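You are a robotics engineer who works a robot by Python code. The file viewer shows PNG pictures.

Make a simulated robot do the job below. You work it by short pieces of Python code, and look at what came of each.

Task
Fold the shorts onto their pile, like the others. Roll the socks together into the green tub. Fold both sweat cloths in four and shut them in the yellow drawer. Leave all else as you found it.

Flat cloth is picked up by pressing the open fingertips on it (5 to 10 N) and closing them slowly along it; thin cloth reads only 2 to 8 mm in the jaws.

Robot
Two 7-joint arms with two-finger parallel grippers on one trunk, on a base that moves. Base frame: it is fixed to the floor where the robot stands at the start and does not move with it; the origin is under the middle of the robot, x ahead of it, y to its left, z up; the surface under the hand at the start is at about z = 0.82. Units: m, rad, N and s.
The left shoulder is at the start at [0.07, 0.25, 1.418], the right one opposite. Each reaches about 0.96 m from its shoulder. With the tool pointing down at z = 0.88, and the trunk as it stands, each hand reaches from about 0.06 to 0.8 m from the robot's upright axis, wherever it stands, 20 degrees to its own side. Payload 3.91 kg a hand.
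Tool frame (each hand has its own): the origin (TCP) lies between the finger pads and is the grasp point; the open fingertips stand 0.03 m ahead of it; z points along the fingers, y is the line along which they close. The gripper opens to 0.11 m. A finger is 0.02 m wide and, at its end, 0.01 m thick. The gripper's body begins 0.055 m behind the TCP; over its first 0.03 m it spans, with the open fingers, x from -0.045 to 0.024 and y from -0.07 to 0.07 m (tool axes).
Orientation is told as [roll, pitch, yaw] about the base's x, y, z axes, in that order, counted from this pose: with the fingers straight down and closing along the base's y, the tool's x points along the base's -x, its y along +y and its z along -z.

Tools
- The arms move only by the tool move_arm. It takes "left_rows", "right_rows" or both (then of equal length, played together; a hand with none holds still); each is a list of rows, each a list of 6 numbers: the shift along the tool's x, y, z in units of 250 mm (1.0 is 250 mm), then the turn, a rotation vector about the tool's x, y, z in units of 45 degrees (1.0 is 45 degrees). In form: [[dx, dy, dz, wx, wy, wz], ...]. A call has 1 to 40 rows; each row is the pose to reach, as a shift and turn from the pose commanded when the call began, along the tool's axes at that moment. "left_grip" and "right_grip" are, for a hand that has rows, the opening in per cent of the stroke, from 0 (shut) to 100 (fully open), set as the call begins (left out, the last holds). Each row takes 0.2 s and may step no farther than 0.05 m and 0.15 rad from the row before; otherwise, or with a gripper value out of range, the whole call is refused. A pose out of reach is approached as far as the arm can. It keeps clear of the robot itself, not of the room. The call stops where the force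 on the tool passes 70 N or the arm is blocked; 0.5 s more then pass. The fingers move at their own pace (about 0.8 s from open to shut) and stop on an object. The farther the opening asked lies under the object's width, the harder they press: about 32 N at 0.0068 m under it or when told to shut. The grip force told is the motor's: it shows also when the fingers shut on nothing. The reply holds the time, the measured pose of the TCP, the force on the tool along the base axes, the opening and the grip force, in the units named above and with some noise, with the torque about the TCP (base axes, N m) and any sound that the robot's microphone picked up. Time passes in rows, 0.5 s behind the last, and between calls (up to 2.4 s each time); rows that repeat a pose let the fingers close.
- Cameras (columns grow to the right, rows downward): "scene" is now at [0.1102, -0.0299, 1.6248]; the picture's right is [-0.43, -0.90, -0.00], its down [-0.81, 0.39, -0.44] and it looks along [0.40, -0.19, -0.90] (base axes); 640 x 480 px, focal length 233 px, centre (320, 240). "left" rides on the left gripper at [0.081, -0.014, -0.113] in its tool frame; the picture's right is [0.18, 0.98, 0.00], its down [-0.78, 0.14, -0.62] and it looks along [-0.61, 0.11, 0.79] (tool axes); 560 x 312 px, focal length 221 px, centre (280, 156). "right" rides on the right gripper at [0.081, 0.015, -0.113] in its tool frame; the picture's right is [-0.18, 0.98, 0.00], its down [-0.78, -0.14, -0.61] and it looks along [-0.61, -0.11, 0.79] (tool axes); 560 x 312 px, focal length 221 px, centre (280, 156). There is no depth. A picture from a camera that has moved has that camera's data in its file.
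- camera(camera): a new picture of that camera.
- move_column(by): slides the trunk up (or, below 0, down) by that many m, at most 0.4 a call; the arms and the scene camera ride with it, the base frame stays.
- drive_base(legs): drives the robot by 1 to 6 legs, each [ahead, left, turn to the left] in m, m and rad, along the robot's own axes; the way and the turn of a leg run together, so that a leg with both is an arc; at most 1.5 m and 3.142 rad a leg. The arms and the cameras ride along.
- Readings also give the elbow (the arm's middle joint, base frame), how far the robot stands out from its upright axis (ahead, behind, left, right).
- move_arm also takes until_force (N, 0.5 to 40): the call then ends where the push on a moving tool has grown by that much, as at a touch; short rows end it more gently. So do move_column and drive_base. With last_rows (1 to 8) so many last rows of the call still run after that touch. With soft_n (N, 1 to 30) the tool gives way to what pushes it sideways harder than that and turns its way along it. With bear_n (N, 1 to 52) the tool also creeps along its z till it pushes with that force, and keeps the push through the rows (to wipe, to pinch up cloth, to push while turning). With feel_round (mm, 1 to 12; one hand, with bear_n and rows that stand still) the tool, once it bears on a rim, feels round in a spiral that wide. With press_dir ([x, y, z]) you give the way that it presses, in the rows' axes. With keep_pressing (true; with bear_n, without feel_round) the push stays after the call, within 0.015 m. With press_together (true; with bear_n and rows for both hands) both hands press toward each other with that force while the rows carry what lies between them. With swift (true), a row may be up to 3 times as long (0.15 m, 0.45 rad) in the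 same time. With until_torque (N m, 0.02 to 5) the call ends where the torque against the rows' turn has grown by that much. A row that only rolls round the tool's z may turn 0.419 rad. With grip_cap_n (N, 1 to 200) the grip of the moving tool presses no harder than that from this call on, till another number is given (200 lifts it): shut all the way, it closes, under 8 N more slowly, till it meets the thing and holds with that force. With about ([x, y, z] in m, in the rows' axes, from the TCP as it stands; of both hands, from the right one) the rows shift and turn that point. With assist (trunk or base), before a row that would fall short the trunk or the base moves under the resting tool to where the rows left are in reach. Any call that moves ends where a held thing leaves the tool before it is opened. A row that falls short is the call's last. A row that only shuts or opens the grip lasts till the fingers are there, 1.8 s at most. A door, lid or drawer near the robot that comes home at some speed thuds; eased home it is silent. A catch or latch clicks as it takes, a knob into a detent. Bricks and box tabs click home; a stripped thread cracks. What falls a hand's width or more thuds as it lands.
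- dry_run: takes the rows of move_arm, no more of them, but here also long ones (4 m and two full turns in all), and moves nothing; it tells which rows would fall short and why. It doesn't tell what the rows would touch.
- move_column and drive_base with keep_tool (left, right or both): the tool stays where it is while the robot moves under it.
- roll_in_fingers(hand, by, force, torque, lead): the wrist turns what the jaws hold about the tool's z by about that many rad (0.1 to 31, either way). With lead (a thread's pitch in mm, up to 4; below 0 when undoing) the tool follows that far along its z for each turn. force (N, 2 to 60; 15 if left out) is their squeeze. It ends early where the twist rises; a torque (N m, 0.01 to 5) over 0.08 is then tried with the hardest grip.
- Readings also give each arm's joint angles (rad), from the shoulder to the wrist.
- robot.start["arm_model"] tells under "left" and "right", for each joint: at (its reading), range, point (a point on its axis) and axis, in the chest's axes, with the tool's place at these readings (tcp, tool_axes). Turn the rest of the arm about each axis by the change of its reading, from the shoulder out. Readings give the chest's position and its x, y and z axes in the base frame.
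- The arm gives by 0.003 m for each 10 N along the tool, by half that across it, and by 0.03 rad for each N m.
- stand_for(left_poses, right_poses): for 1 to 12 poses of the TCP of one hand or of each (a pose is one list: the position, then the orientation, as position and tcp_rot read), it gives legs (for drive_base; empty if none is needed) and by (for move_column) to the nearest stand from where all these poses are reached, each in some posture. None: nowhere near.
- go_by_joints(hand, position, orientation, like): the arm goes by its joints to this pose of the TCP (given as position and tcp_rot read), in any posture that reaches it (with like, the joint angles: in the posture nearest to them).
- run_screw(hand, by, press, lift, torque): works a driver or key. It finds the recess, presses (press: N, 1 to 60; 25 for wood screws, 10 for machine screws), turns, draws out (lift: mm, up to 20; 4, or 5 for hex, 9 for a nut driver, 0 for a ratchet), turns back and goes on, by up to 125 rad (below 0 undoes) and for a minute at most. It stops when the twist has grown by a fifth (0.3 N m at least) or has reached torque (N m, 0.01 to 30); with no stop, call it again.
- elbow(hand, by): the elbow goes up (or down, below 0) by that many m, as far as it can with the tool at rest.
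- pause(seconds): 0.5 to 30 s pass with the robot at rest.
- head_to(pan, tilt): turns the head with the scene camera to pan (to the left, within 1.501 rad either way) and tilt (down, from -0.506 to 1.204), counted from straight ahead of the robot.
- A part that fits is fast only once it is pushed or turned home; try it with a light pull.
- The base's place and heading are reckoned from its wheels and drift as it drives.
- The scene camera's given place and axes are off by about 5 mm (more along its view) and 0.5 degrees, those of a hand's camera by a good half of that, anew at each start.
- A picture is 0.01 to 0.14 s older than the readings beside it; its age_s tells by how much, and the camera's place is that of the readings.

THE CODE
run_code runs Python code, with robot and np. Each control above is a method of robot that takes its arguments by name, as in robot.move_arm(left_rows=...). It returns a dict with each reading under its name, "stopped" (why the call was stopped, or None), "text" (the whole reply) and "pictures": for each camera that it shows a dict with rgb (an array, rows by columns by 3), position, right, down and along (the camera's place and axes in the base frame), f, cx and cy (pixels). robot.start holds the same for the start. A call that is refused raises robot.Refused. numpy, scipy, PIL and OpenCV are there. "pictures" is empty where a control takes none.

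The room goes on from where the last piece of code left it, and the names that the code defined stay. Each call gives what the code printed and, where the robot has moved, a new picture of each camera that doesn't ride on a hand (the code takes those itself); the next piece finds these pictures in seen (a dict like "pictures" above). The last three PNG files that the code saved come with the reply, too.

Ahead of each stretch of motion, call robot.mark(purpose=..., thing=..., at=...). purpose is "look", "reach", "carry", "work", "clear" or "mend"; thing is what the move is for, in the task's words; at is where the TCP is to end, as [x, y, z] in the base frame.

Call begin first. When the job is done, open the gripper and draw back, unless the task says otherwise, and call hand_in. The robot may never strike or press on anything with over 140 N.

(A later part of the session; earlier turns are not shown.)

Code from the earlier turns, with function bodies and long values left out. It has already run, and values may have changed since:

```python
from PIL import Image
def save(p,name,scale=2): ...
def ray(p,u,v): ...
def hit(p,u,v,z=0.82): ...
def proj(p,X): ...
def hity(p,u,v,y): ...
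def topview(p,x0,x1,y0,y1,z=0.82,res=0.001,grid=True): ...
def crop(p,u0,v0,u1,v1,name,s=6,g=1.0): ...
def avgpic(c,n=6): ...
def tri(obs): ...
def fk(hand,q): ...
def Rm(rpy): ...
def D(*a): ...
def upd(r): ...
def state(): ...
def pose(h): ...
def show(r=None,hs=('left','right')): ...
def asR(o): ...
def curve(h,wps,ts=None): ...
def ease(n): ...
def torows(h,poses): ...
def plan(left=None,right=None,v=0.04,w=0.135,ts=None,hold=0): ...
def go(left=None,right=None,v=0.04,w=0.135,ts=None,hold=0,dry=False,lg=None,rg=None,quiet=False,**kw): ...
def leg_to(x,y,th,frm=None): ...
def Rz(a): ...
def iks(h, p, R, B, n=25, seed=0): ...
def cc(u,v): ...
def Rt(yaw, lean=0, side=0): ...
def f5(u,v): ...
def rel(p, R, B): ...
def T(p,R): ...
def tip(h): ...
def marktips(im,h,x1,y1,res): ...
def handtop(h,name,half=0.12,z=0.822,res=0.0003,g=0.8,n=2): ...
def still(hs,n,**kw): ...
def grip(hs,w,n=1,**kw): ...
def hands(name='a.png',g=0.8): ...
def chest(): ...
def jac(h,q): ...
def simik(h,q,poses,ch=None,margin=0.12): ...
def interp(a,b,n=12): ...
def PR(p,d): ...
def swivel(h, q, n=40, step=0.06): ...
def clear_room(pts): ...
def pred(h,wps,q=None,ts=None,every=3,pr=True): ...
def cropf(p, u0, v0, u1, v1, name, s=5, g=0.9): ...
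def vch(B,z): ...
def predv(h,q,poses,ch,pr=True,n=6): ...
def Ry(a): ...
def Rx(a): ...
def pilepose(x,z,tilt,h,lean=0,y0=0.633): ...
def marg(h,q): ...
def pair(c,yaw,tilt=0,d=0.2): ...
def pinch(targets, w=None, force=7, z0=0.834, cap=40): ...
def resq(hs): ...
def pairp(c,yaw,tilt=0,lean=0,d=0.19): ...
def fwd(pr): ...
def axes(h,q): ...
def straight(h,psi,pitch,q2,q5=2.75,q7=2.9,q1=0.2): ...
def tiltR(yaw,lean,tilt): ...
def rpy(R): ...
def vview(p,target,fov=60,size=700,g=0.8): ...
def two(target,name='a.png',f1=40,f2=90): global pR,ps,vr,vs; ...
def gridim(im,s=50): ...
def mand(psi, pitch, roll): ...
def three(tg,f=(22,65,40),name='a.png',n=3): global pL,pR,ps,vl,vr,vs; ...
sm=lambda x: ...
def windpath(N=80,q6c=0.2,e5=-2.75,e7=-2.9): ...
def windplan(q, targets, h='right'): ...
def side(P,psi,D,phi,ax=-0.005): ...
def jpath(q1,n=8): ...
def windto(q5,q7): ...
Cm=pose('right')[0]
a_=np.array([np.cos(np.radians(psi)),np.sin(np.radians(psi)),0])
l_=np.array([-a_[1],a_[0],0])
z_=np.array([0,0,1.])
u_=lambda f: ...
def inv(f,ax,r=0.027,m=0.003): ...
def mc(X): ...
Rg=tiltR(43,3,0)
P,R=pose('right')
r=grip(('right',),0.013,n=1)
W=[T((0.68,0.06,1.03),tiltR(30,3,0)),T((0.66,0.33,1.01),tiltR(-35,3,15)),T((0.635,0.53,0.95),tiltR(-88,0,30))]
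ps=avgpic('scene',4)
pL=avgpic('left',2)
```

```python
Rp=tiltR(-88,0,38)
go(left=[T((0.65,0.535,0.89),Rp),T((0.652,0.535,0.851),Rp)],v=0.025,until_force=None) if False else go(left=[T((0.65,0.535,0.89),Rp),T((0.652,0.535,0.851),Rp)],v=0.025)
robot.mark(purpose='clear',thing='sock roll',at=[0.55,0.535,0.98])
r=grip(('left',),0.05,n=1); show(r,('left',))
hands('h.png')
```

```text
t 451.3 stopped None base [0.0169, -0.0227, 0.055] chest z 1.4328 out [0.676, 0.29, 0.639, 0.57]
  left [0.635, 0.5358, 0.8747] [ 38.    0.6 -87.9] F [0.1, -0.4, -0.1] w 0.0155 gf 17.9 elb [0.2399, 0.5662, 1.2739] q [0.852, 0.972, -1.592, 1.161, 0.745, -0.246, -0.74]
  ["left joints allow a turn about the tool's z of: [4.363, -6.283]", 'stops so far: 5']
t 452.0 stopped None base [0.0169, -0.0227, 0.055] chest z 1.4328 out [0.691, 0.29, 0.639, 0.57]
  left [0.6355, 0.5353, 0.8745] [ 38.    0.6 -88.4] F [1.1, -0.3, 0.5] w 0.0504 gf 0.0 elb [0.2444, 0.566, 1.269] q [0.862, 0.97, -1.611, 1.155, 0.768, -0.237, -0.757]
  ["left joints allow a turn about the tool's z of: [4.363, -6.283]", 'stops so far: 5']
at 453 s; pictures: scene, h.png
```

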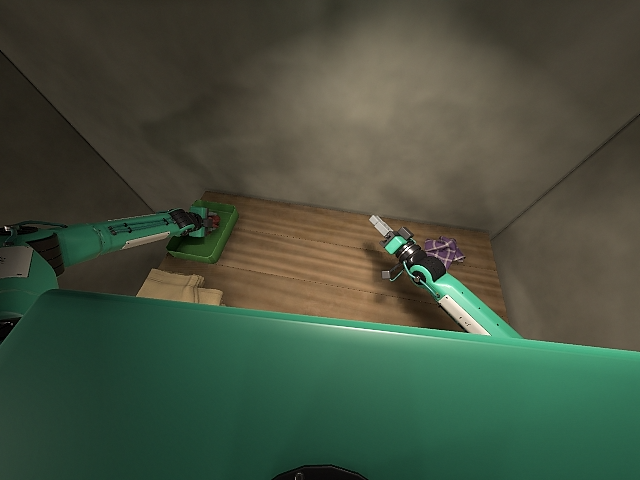

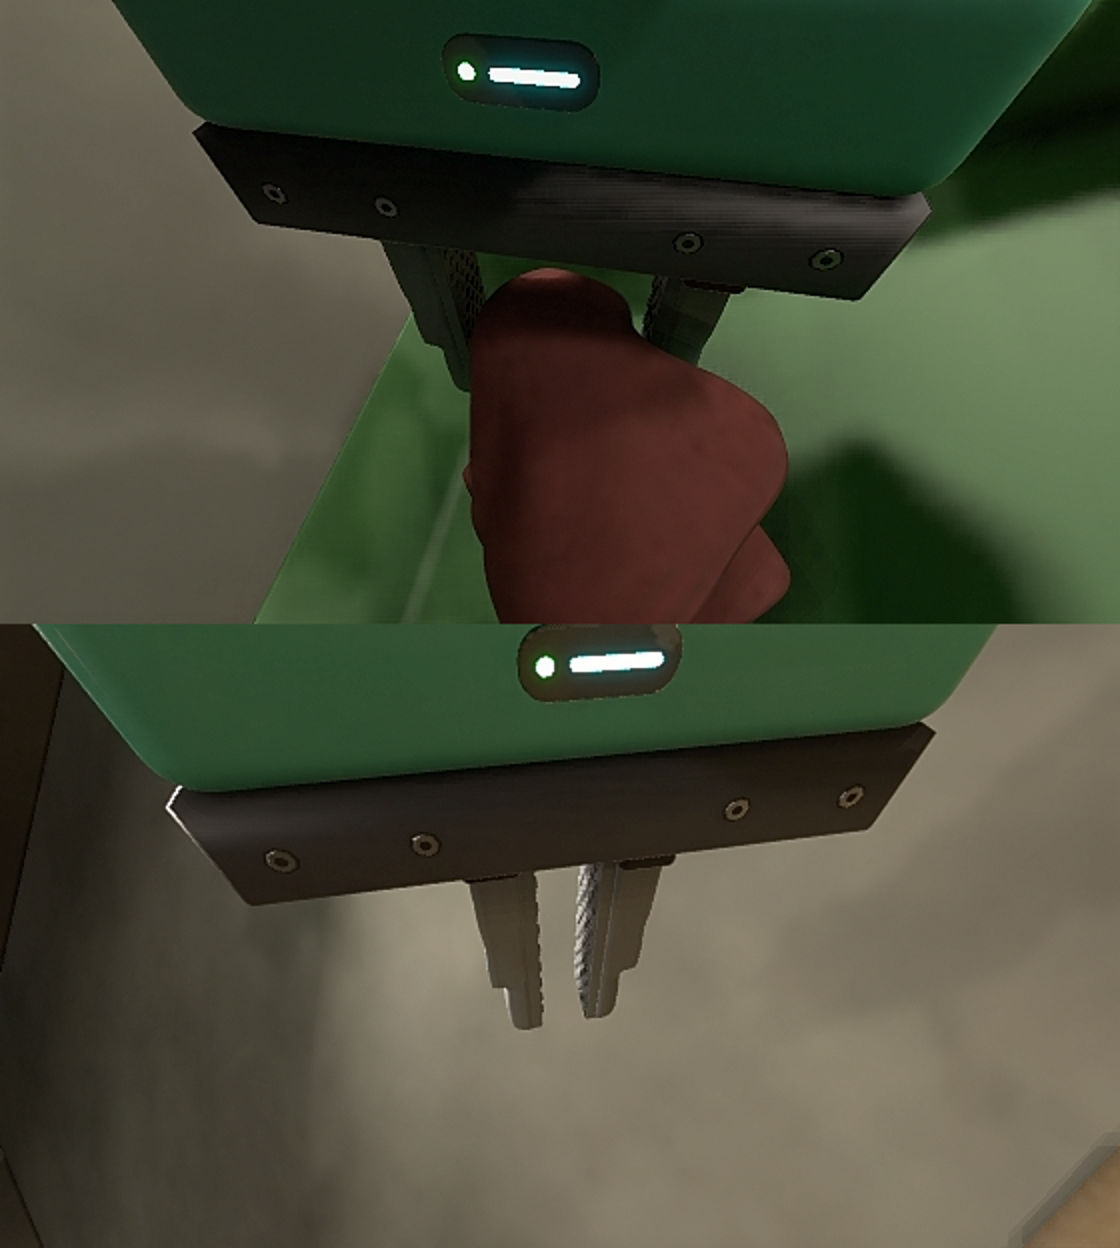

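```python
go(left=[T((0.628,0.535,0.861),Rp),T((0.605,0.533,0.895),tiltR(-88,0,34)),T((0.585,0.52,0.975),tiltR(-88,0,20))],v=0.018,lg=0.078)
ps=avgpic('scene',4); pL=avgpic('left',3)
vl=vview(pL,(0.63,0.56,0.85),70,size=640,g=0.6); vs=vview(ps,(0.63,0.56,0.85),20,size=640,g=0.7)
Image.fromarray(np.hstack([vs['rgb'],vl['rgb']])).save('a.png'); hands('h.png',g=0.6)
```

```text
t 455.4 stopped None base [0.0169, -0.0227, 0.055] chest z 1.4342 out [0.637, 0.29, 0.689, 0.57]
  left [0.5714, 0.5181, 1.0036] [ 20.2   0.1 -88. ] F [-0.1, 0.0, 0.5] w 0.0784 gf 0.1 elb [0.1946, 0.6102, 1.365] q [1.129, 1.225, -1.667, 1.59, 1.192, -0.749, -1.047]
  ["left joints allow a turn about the tool's z of: [1.92, -4.189]", 'stops so far: 5']
at 455 s; pictures: scene, a.png, h.png
```

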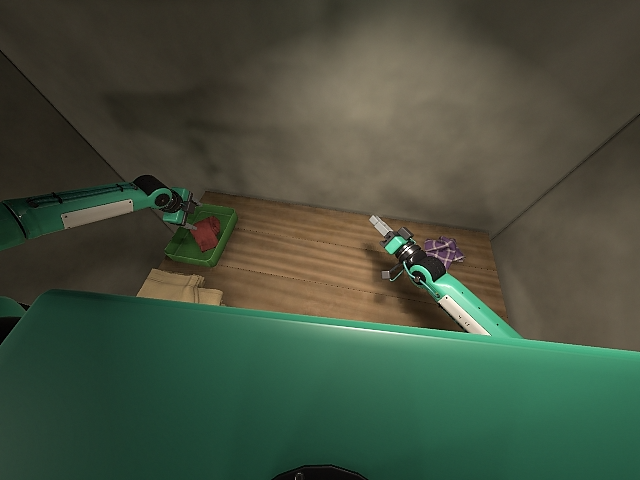

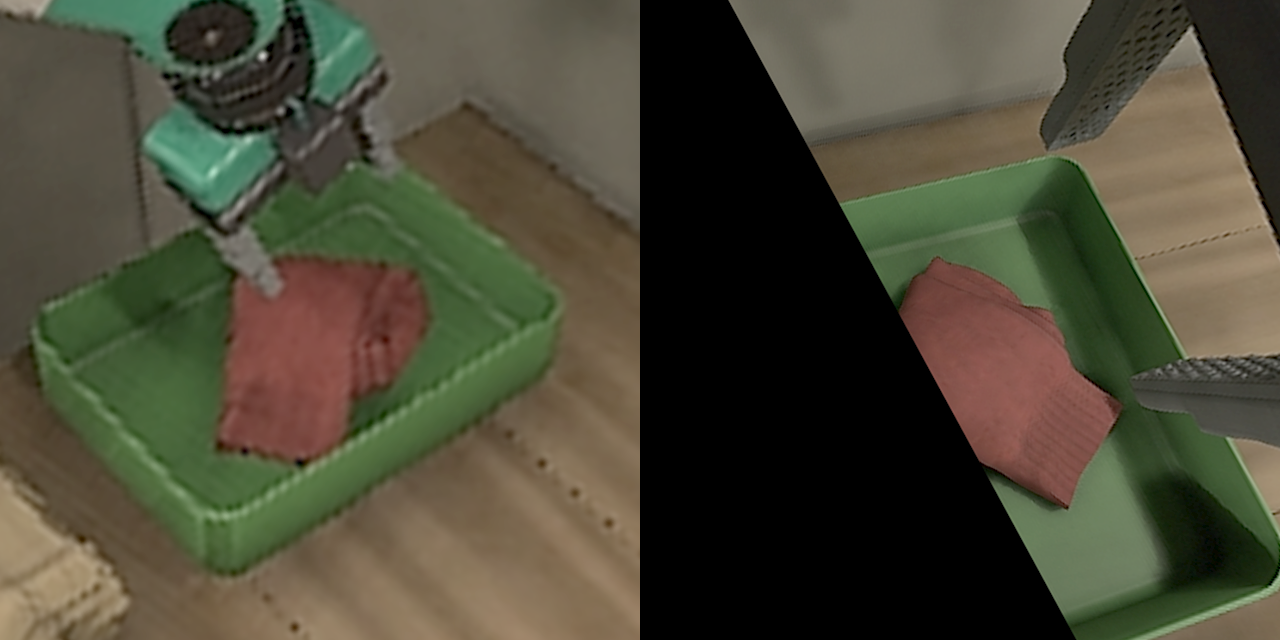

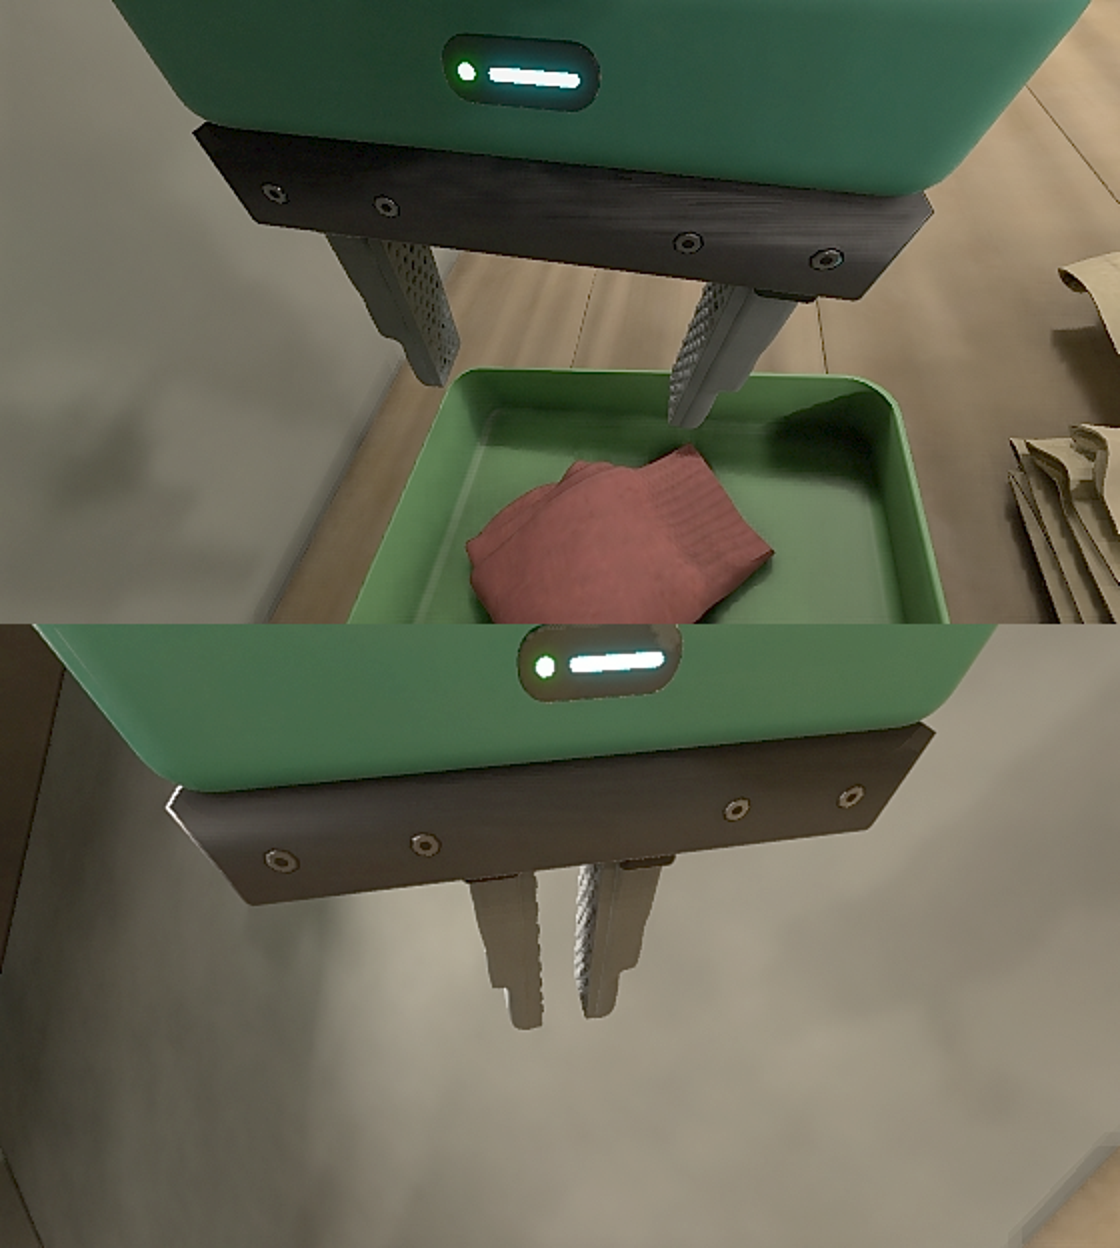

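```python
ps=avgpic('scene',8); pL=avgpic('left',4)
a=topview(ps,0.45,0.78,0.42,0.70,z=0.835,res=0.0005); b=topview(pL,0.45,0.78,0.42,0.70,z=0.835,res=0.0005)
im=np.hstack([a,b]); Image.fromarray((255*(im/255.)**0.7).astype(np.uint8)).save('top.png')
vs=vview(ps,(0.62,0.56,0.84),11,size=800,g=0.6); Image.fromarray(vs['rgb']).save('a.png')
```

```text
at 455 s; pictures: top.png, a.png
```

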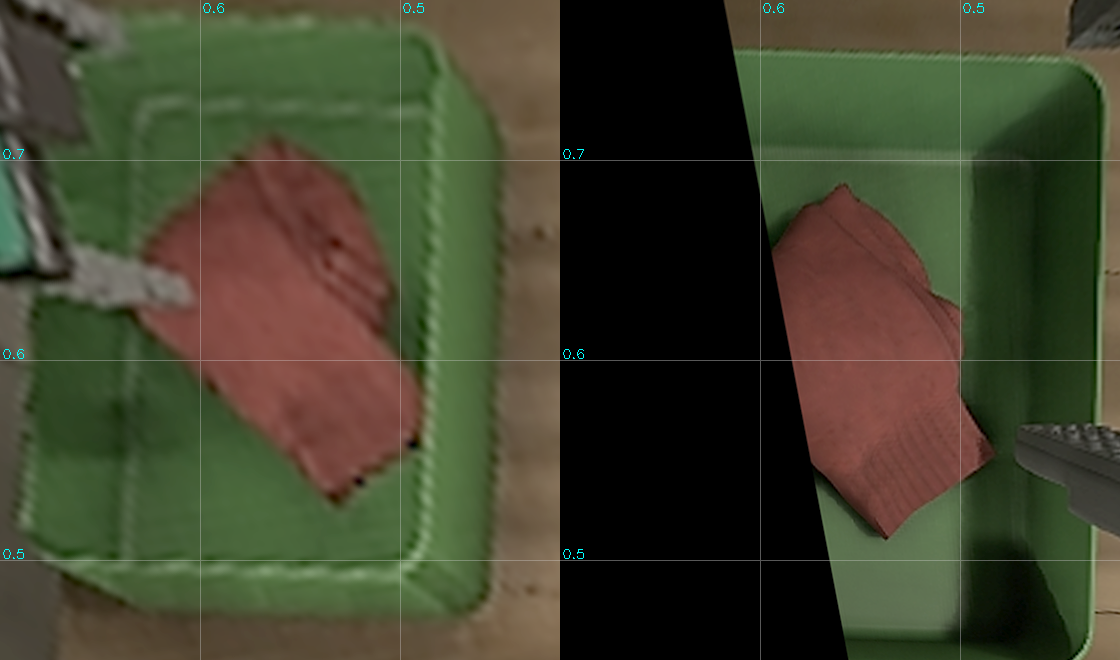

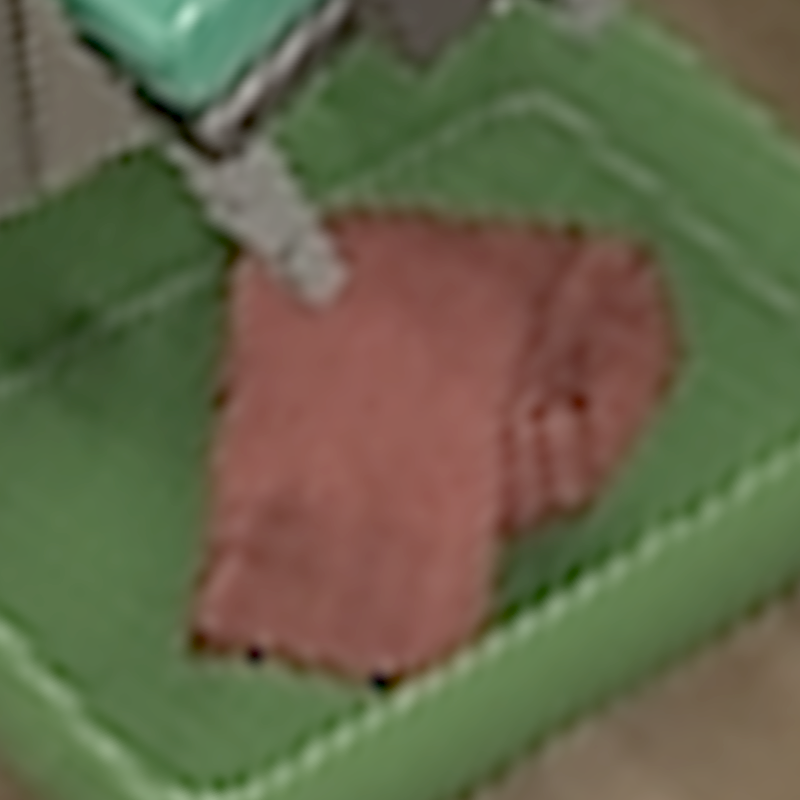

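```python
robot.mark(purpose='mend',thing='sock roll (tuck the cuffs under again)',at=[0.625,0.56,0.86])
go(left=[T((0.622,0.565,0.90),Rt(-65,0))],lg=0.105,v=0.03)
handtop('left','a.png',half=0.12,z=0.835,g=0.6); hands('h.png',g=0.6)
```

```text
t 457.1 stopped None base [0.0169, -0.0227, 0.055] chest z 1.4342 out [0.702, 0.29, 0.647, 0.57]
  left [0.6248, 0.5659, 0.9284] [ -0.1  -0.2 -65.1] F [0.3, -0.1, -0.4] w 0.1056 gf 0.0 elb [0.3007, 0.5418, 1.3064] q [1.082, 0.873, -1.613, 0.909, 1.58, -1.049, -1.15]
  ["left joints allow a turn about the tool's z of: [1.745, -4.189]", 'stops so far: 5']
at 457 s; pictures: scene, a.png, h.png
```

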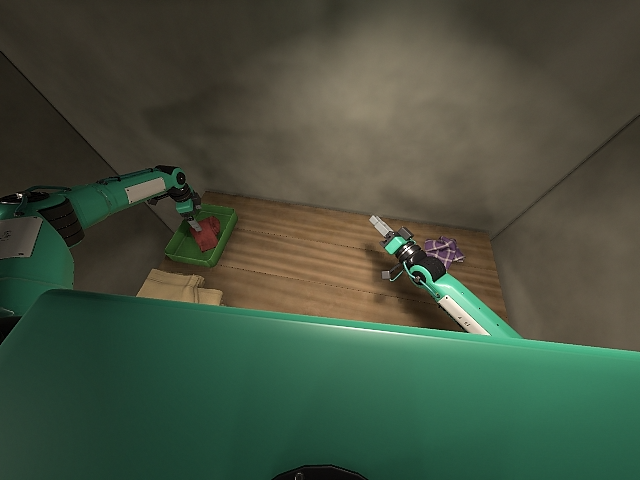

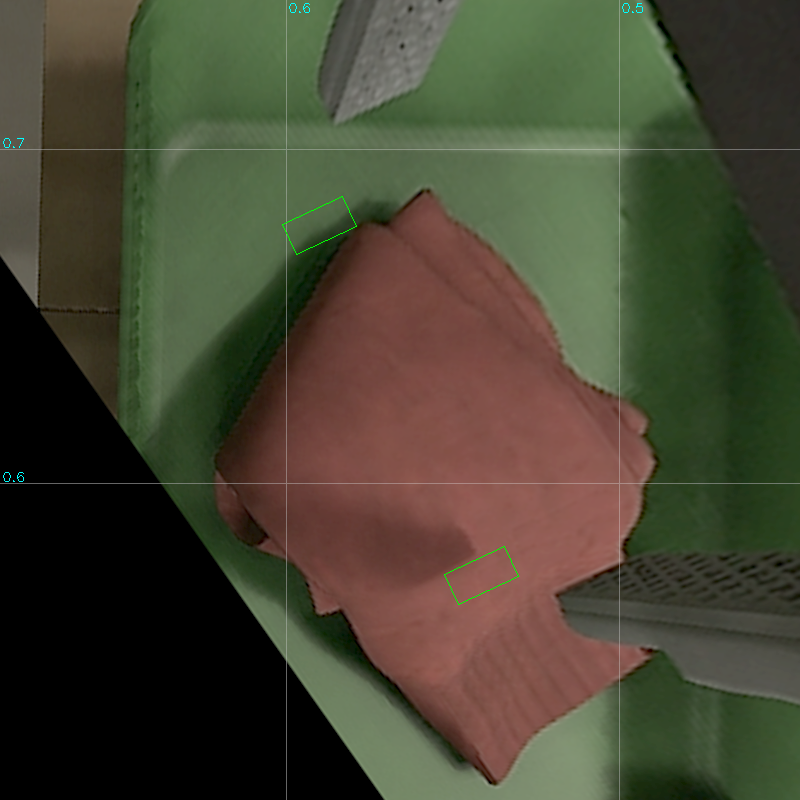

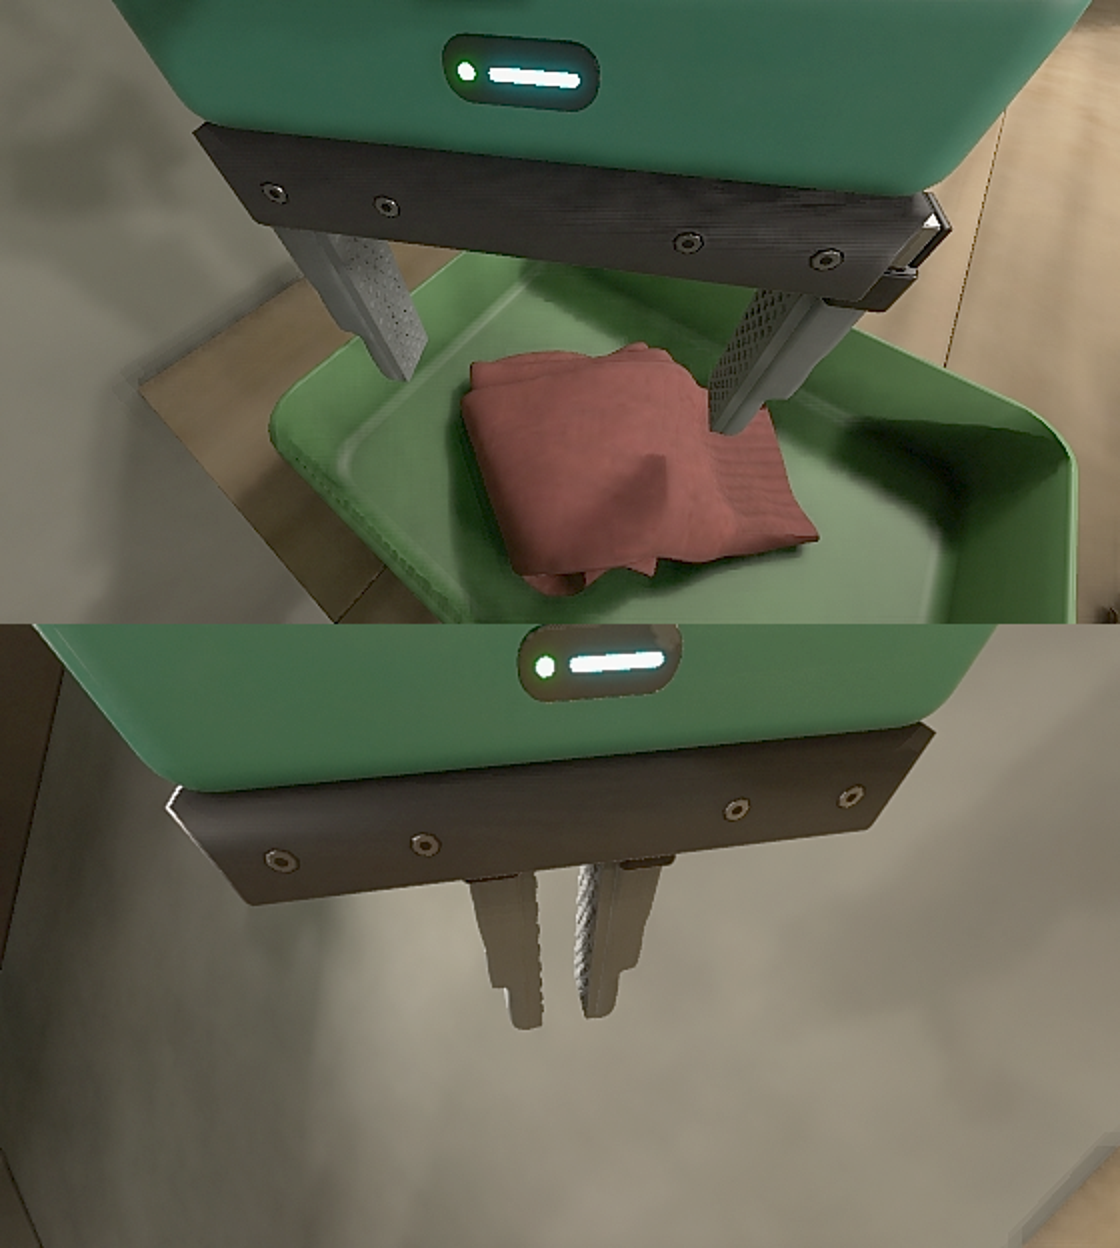

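```python
Rq=Rt(-54,0)
go(left=[T((0.611,0.567,0.865),Rq),T((0.61,0.566,0.833),Rq)],lg=0.108,v=0.02)
r=still(('left',),3,bear_n=3); print(tip('left'),r['left_wrist_force'])
handtop('left','a.png',half=0.12,z=0.835,g=0.6); hands('h.png',g=0.6)
```

```text
t 458.4 stopped None base [0.0169, -0.0227, 0.055] chest z 1.4346 out [0.684, 0.29, 0.637, 0.571]
  left [0.6096, 0.5664, 0.862] [ -0.3   0.1 -53.7] F [-0.6, 0.3, 0.5] w 0.1084 gf 0.2 elb [0.3084, 0.5139, 1.2705] q [0.977, 0.782, -1.609, 0.744, 1.625, -0.955, -1.038]
  ["left joints allow a turn about the tool's z of: [1.92, -4.014]", 'stops so far: 5']
[0.61   0.5663 0.8284] [-0.1, 0.0, 0.5]
at 459 s; pictures: scene, a.png, h.png
```

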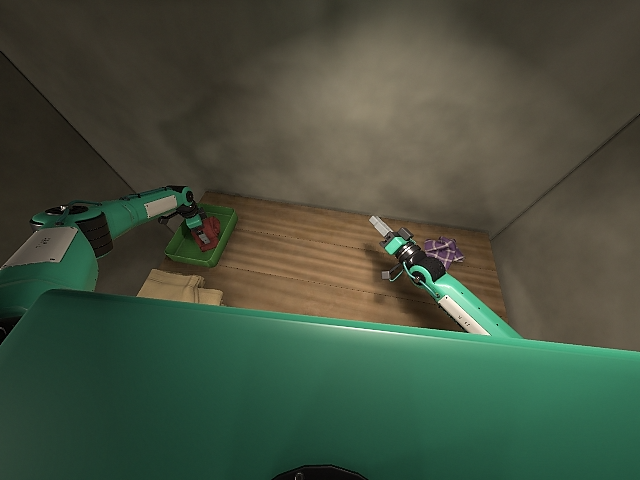

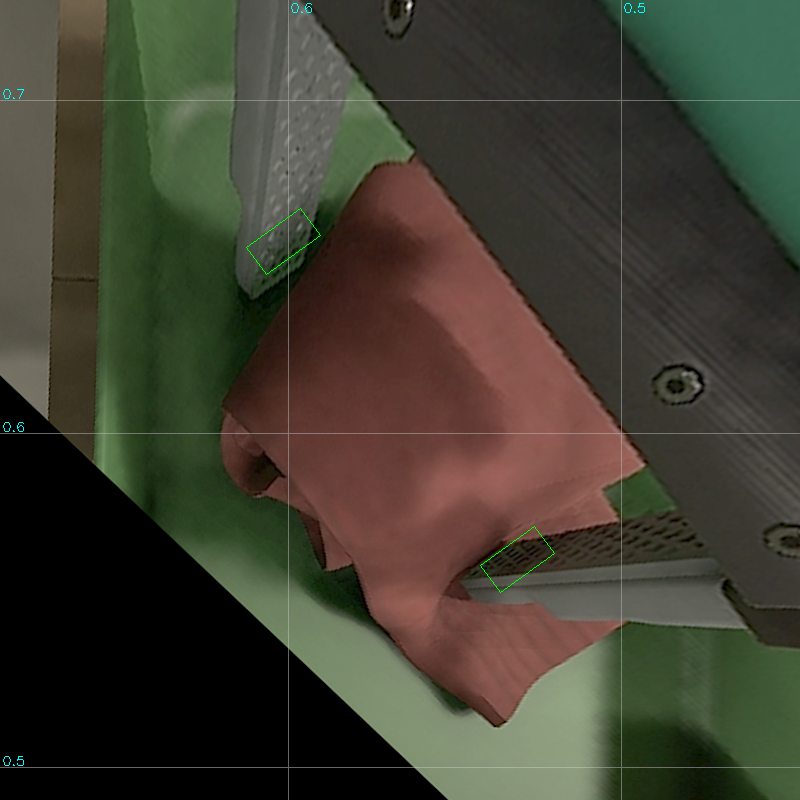

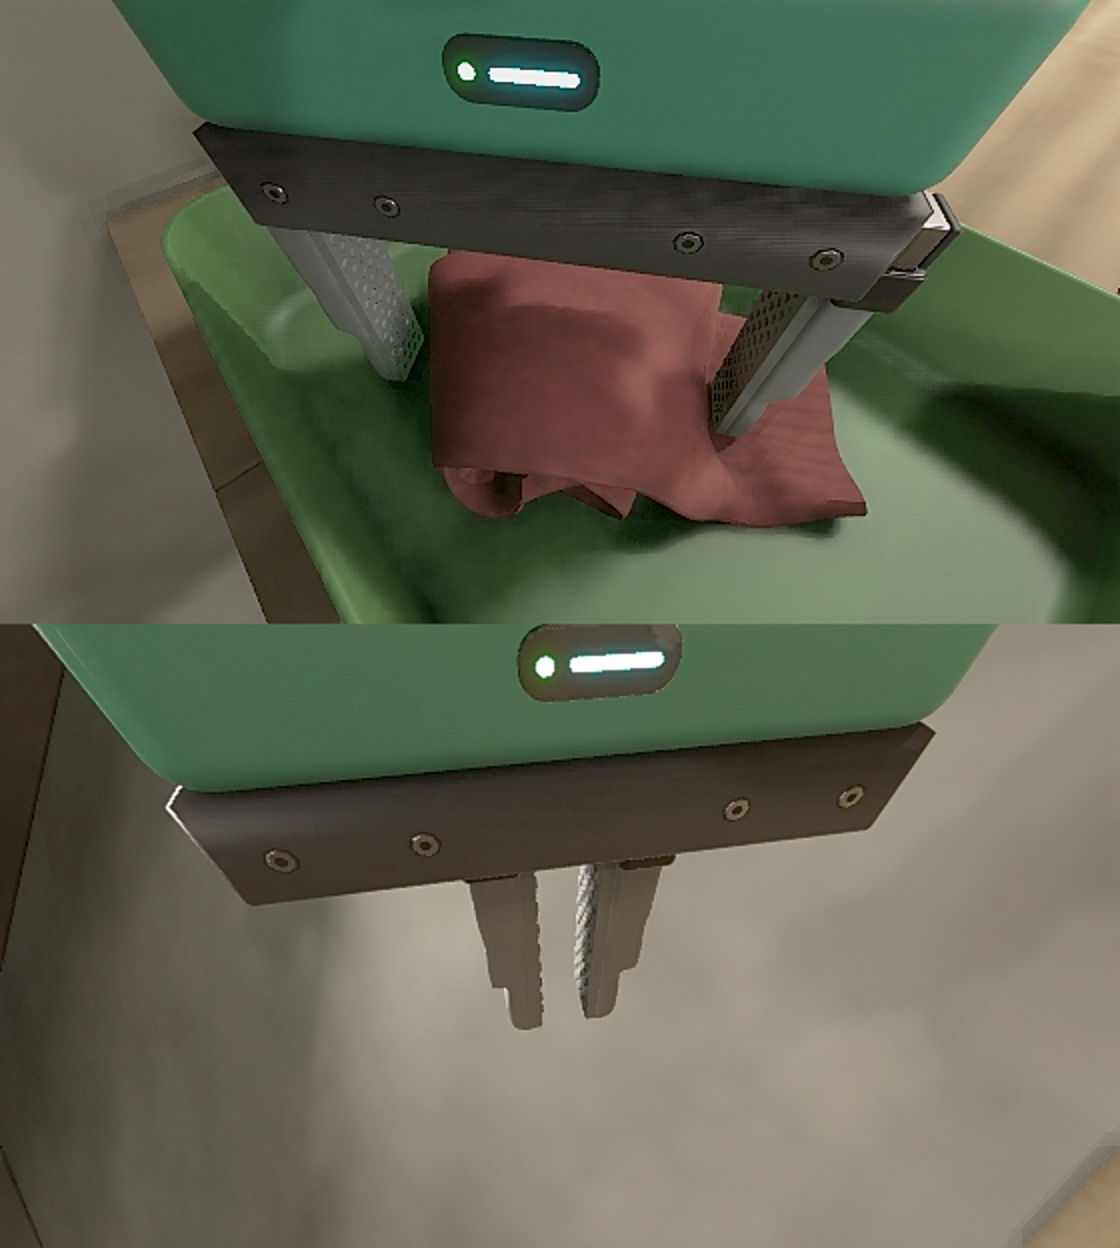

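```python
r=still(('left',),2,bear_n=3)
r=grip(('left',),0,n=1,grip_cap_n=12); show(r,('left',))
if r['left_finger_force']<6: r=upd(robot.pause(seconds=1.0)); show(r,('left',))
hands('b.png',g=0.6)
go(left=[T((0.615,0.56,0.87),Rt(-62,0)),T((0.63,0.55,0.905),tiltR(-78,0,15))],v=0.02)
ps=avgpic('scene',4); pL=avgpic('left',3)
vl=vview(pL,(0.63,0.55,0.88),80,size=640,g=0.6); vs=vview(ps,(0.63,0.55,0.88),16,size=640,g=0.7)
Image.fromarray(np.hstack([vs['rgb'],vl['rgb']])).save('a.png'); hands('h.png',g=0.6)
```

```text
t 466.2 stopped None base [0.0169, -0.0227, 0.055] chest z 1.4346 out [0.68, 0.29, 0.637, 0.571]
  left [0.6091, 0.5661, 0.8582] [ -0.3   0.1 -53.7] F [0.4, -0.6, 1.6] w 0.0326 gf 2.2 elb [0.3117, 0.5127, 1.2632] q [0.965, 0.77, -1.593, 0.719, 1.623, -0.955, -1.052]
  ["left joints allow a turn about the tool's z of: [1.92, -4.014]", 'stops so far: 5']
t 467.2 stopped None base [0.0169, -0.0227, 0.055] chest z 1.4346 out [0.68, 0.29, 0.637, 0.571]
  left [0.6086, 0.566, 0.8582] [ -0.4   0.  -53.7] F [0.4, 0.6, 2.1] w 0.0252 gf 7.2 elb [0.3117, 0.5127, 1.2632] q [0.965, 0.77, -1.592, 0.721, 1.625, -0.955, -1.054]
  ['stops so far: 5']
t 469.7 stopped None base [0.0169, -0.0227, 0.055] chest z 1.4335 out [0.675, 0.29, 0.648, 0.57]
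  left [0.6226, 0.5493, 0.9325] [ 15.3  -0.1 -77.9] F [0.0, 0.5, -0.1] w 0.0226 gf 9.3 elb [0.2618, 0.5722, 1.3234] q [1.072, 1.004, -1.662, 1.199, 1.344, -0.752, -1.087]
  ["left joints allow a turn about the tool's z of: [1.92, -4.189]", 'stops so far: 5']
at 471 s; pictures: scene, b.png, a.png, h.png
```

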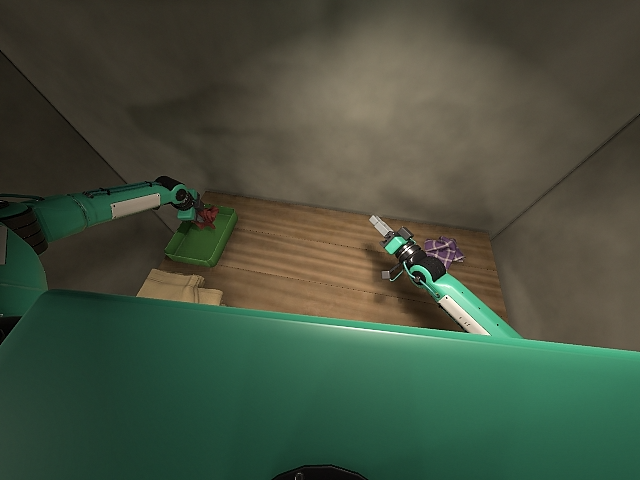

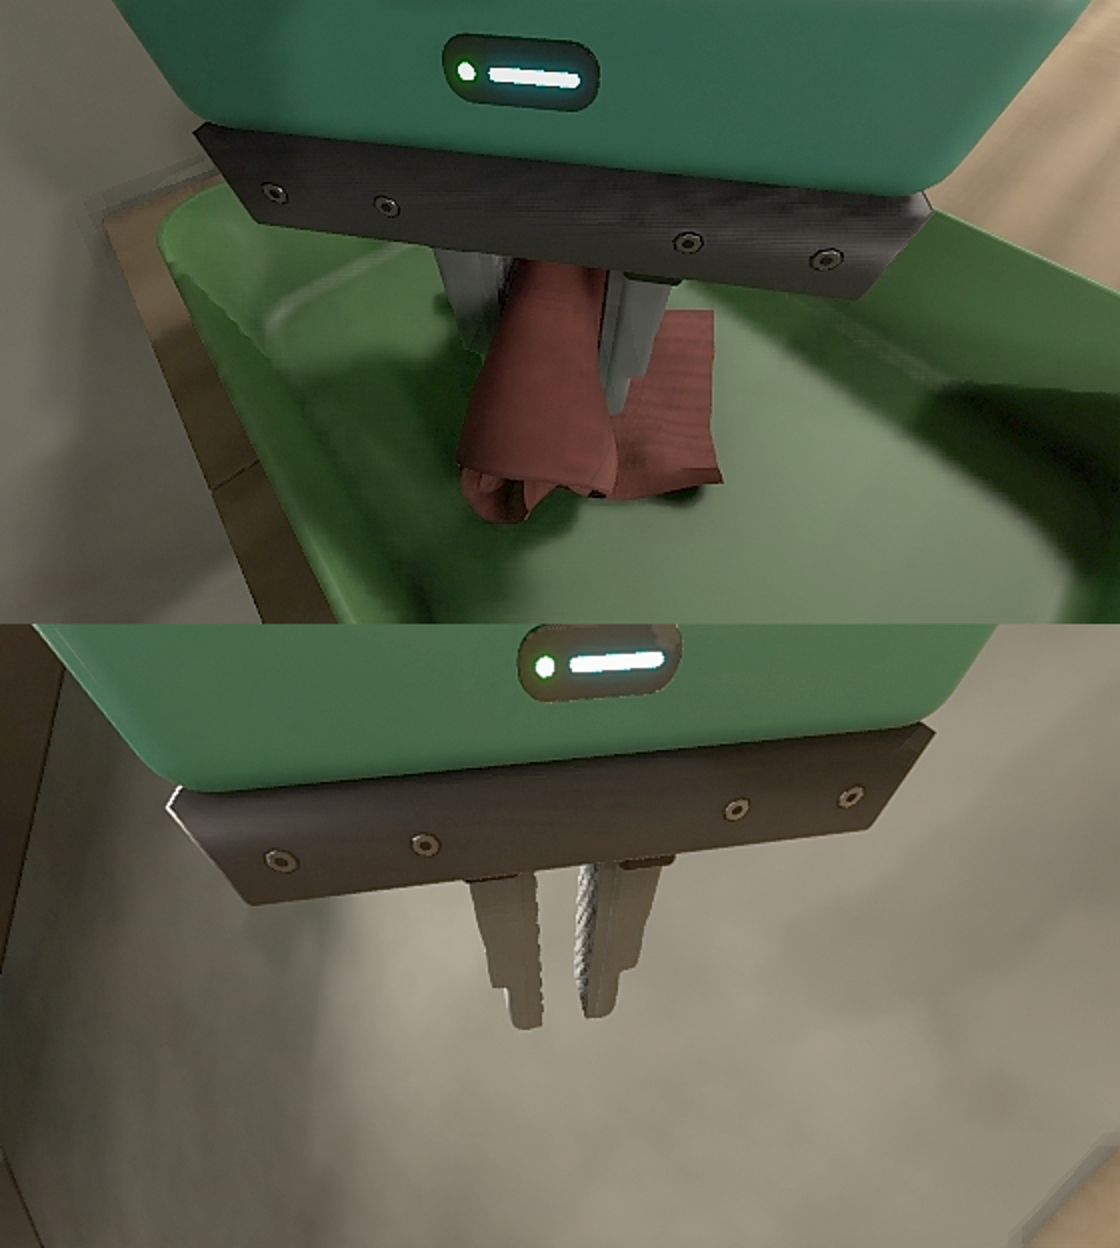

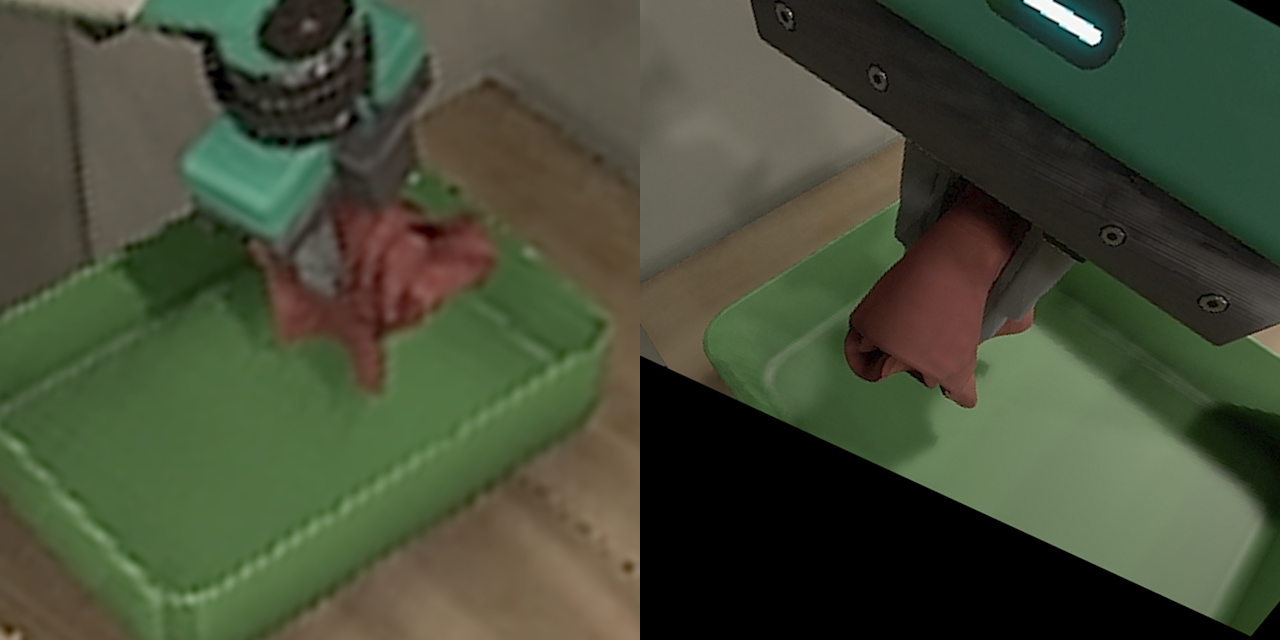

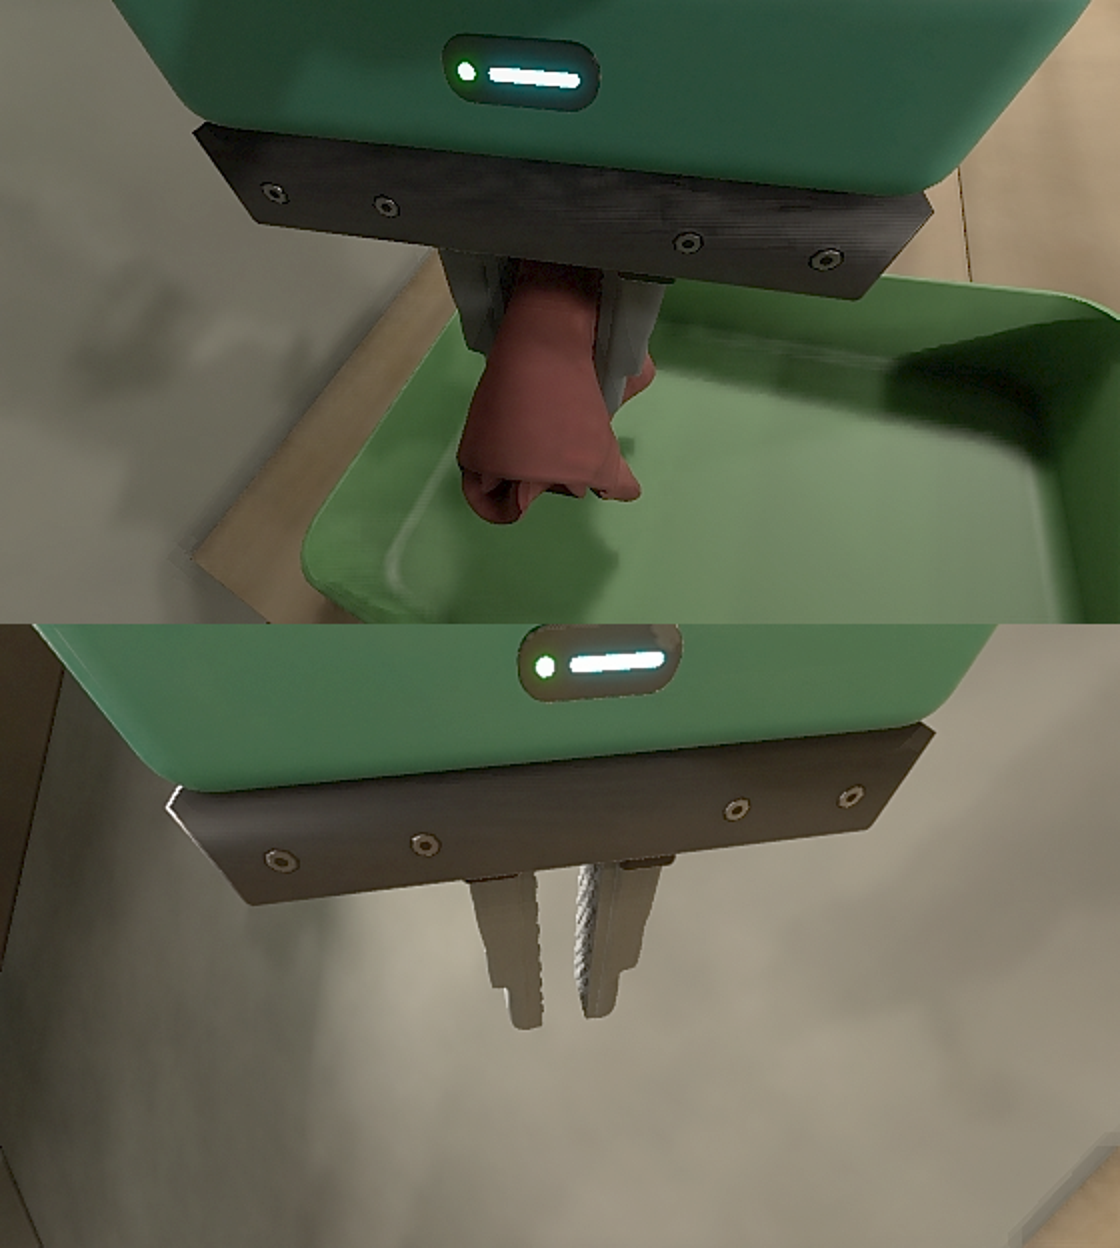

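```python
robot.mark(purpose='mend',thing='sock roll (tuck the cuffs under again)',at=[0.585,0.555,0.867])
go(left=[T((0.655,0.553,0.874),tiltR(-82,0,22)),T((0.625,0.553,0.858),tiltR(-84,0,20)),T((0.598,0.553,0.843),tiltR(-85,0,12)),T((0.585,0.553,0.837),tiltR(-85,0,5))],v=0.012)
ps=avgpic('scene',4); pL=avgpic('left',3)
vl=vview(pL,(0.59,0.56,0.85),80,size=640,g=0.6); vs=vview(ps,(0.59,0.55,0.85),14,size=640,g=0.7)
Image.fromarray(np.hstack([vs['rgb'],vl['rgb']])).save('a.png'); hands('h.png',g=0.6)
```

```text
t 475.0 stopped None base [0.0169, -0.0227, 0.055] chest z 1.4366 out [0.643, 0.29, 0.645, 0.571]
  left [0.5808, 0.5523, 0.8675] [  5.    0.2 -85. ] F [0.3, 0.2, -0.2] w 0.0221 gf 10.0 elb [0.2714, 0.5509, 1.2877] q [0.977, 0.923, -1.667, 1.033, 1.518, -0.81, -1.384]
  ["left joints allow a turn about the tool's z of: [1.571, -4.363]", 'stops so far: 5']
at 475 s; pictures: scene, a.png, h.png
```

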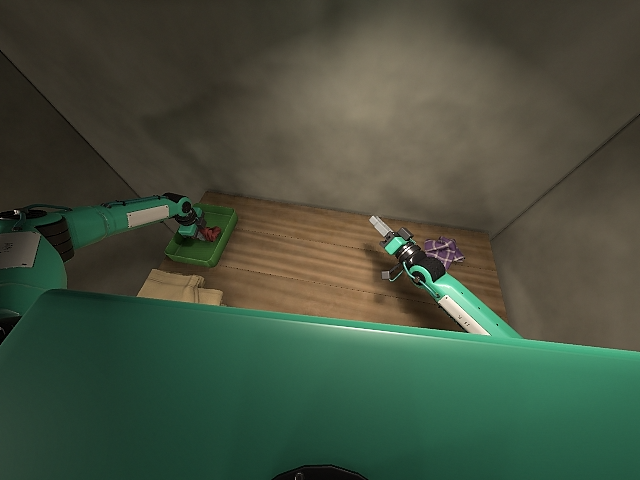

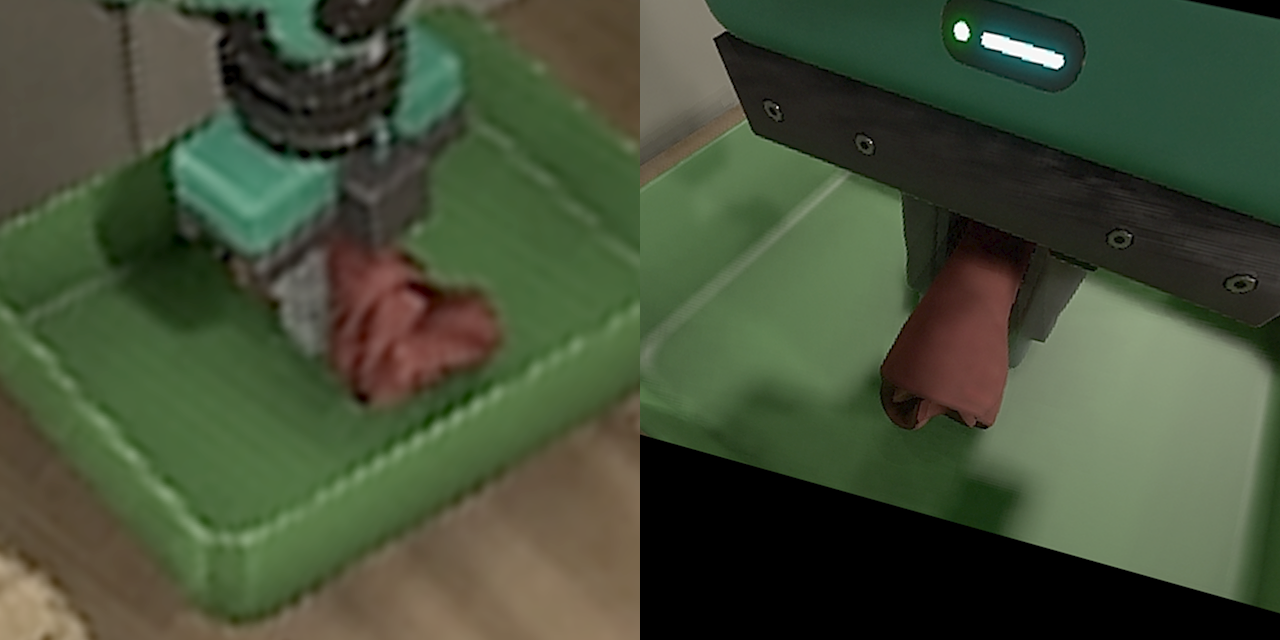

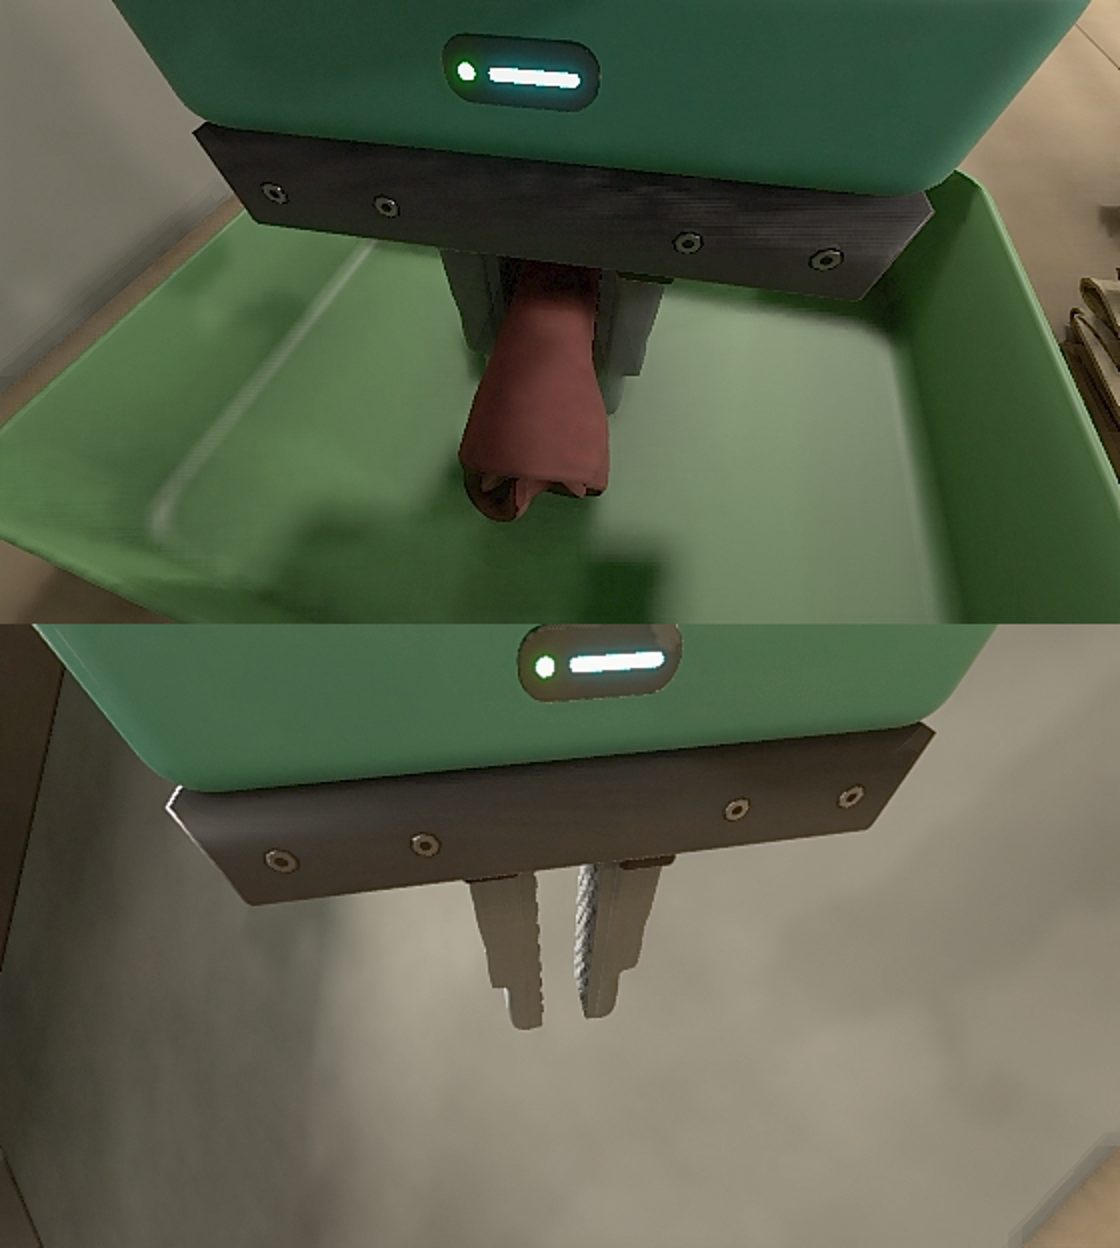

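```python
Rq=tiltR(-85,0,0)
go(left=[T((0.586,0.553,0.833),Rq)],v=0.01,lg=0.045,quiet=True)
robot.mark(purpose='clear',thing='sock roll',at=[0.59,0.55,0.97])
go(left=[T((0.594,0.553,0.833),Rq)],v=0.005,lg=0.085)
ps=avgpic('scene',4); pL=avgpic('left',3)
vl=vview(pL,(0.59,0.56,0.85),80,size=640,g=0.6); vs=vview(ps,(0.59,0.55,0.85),14,size=640,g=0.7)
Image.fromarray(np.hstack([vs['rgb'],vl['rgb']])).save('a.png'); hands('h.png',g=0.6)
```

```text
t 477.1 stopped None base [0.0169, -0.0227, 0.055] chest z 1.4356 out [0.66, 0.29, 0.649, 0.571]
  left [0.5926, 0.5549, 0.8626] [  0.2  -0.1 -84.7] F [0.9, 0.4, -0.2] w 0.0853 gf 0.1 elb [0.2936, 0.5336, 1.2779] q [0.979, 0.846, -1.644, 0.888, 1.588, -0.916, -1.482]
  ["left joints allow a turn about the tool's z of: [1.396, -4.363]", 'stops so far: 5']
at 477 s; pictures: scene, a.png, h.png
```

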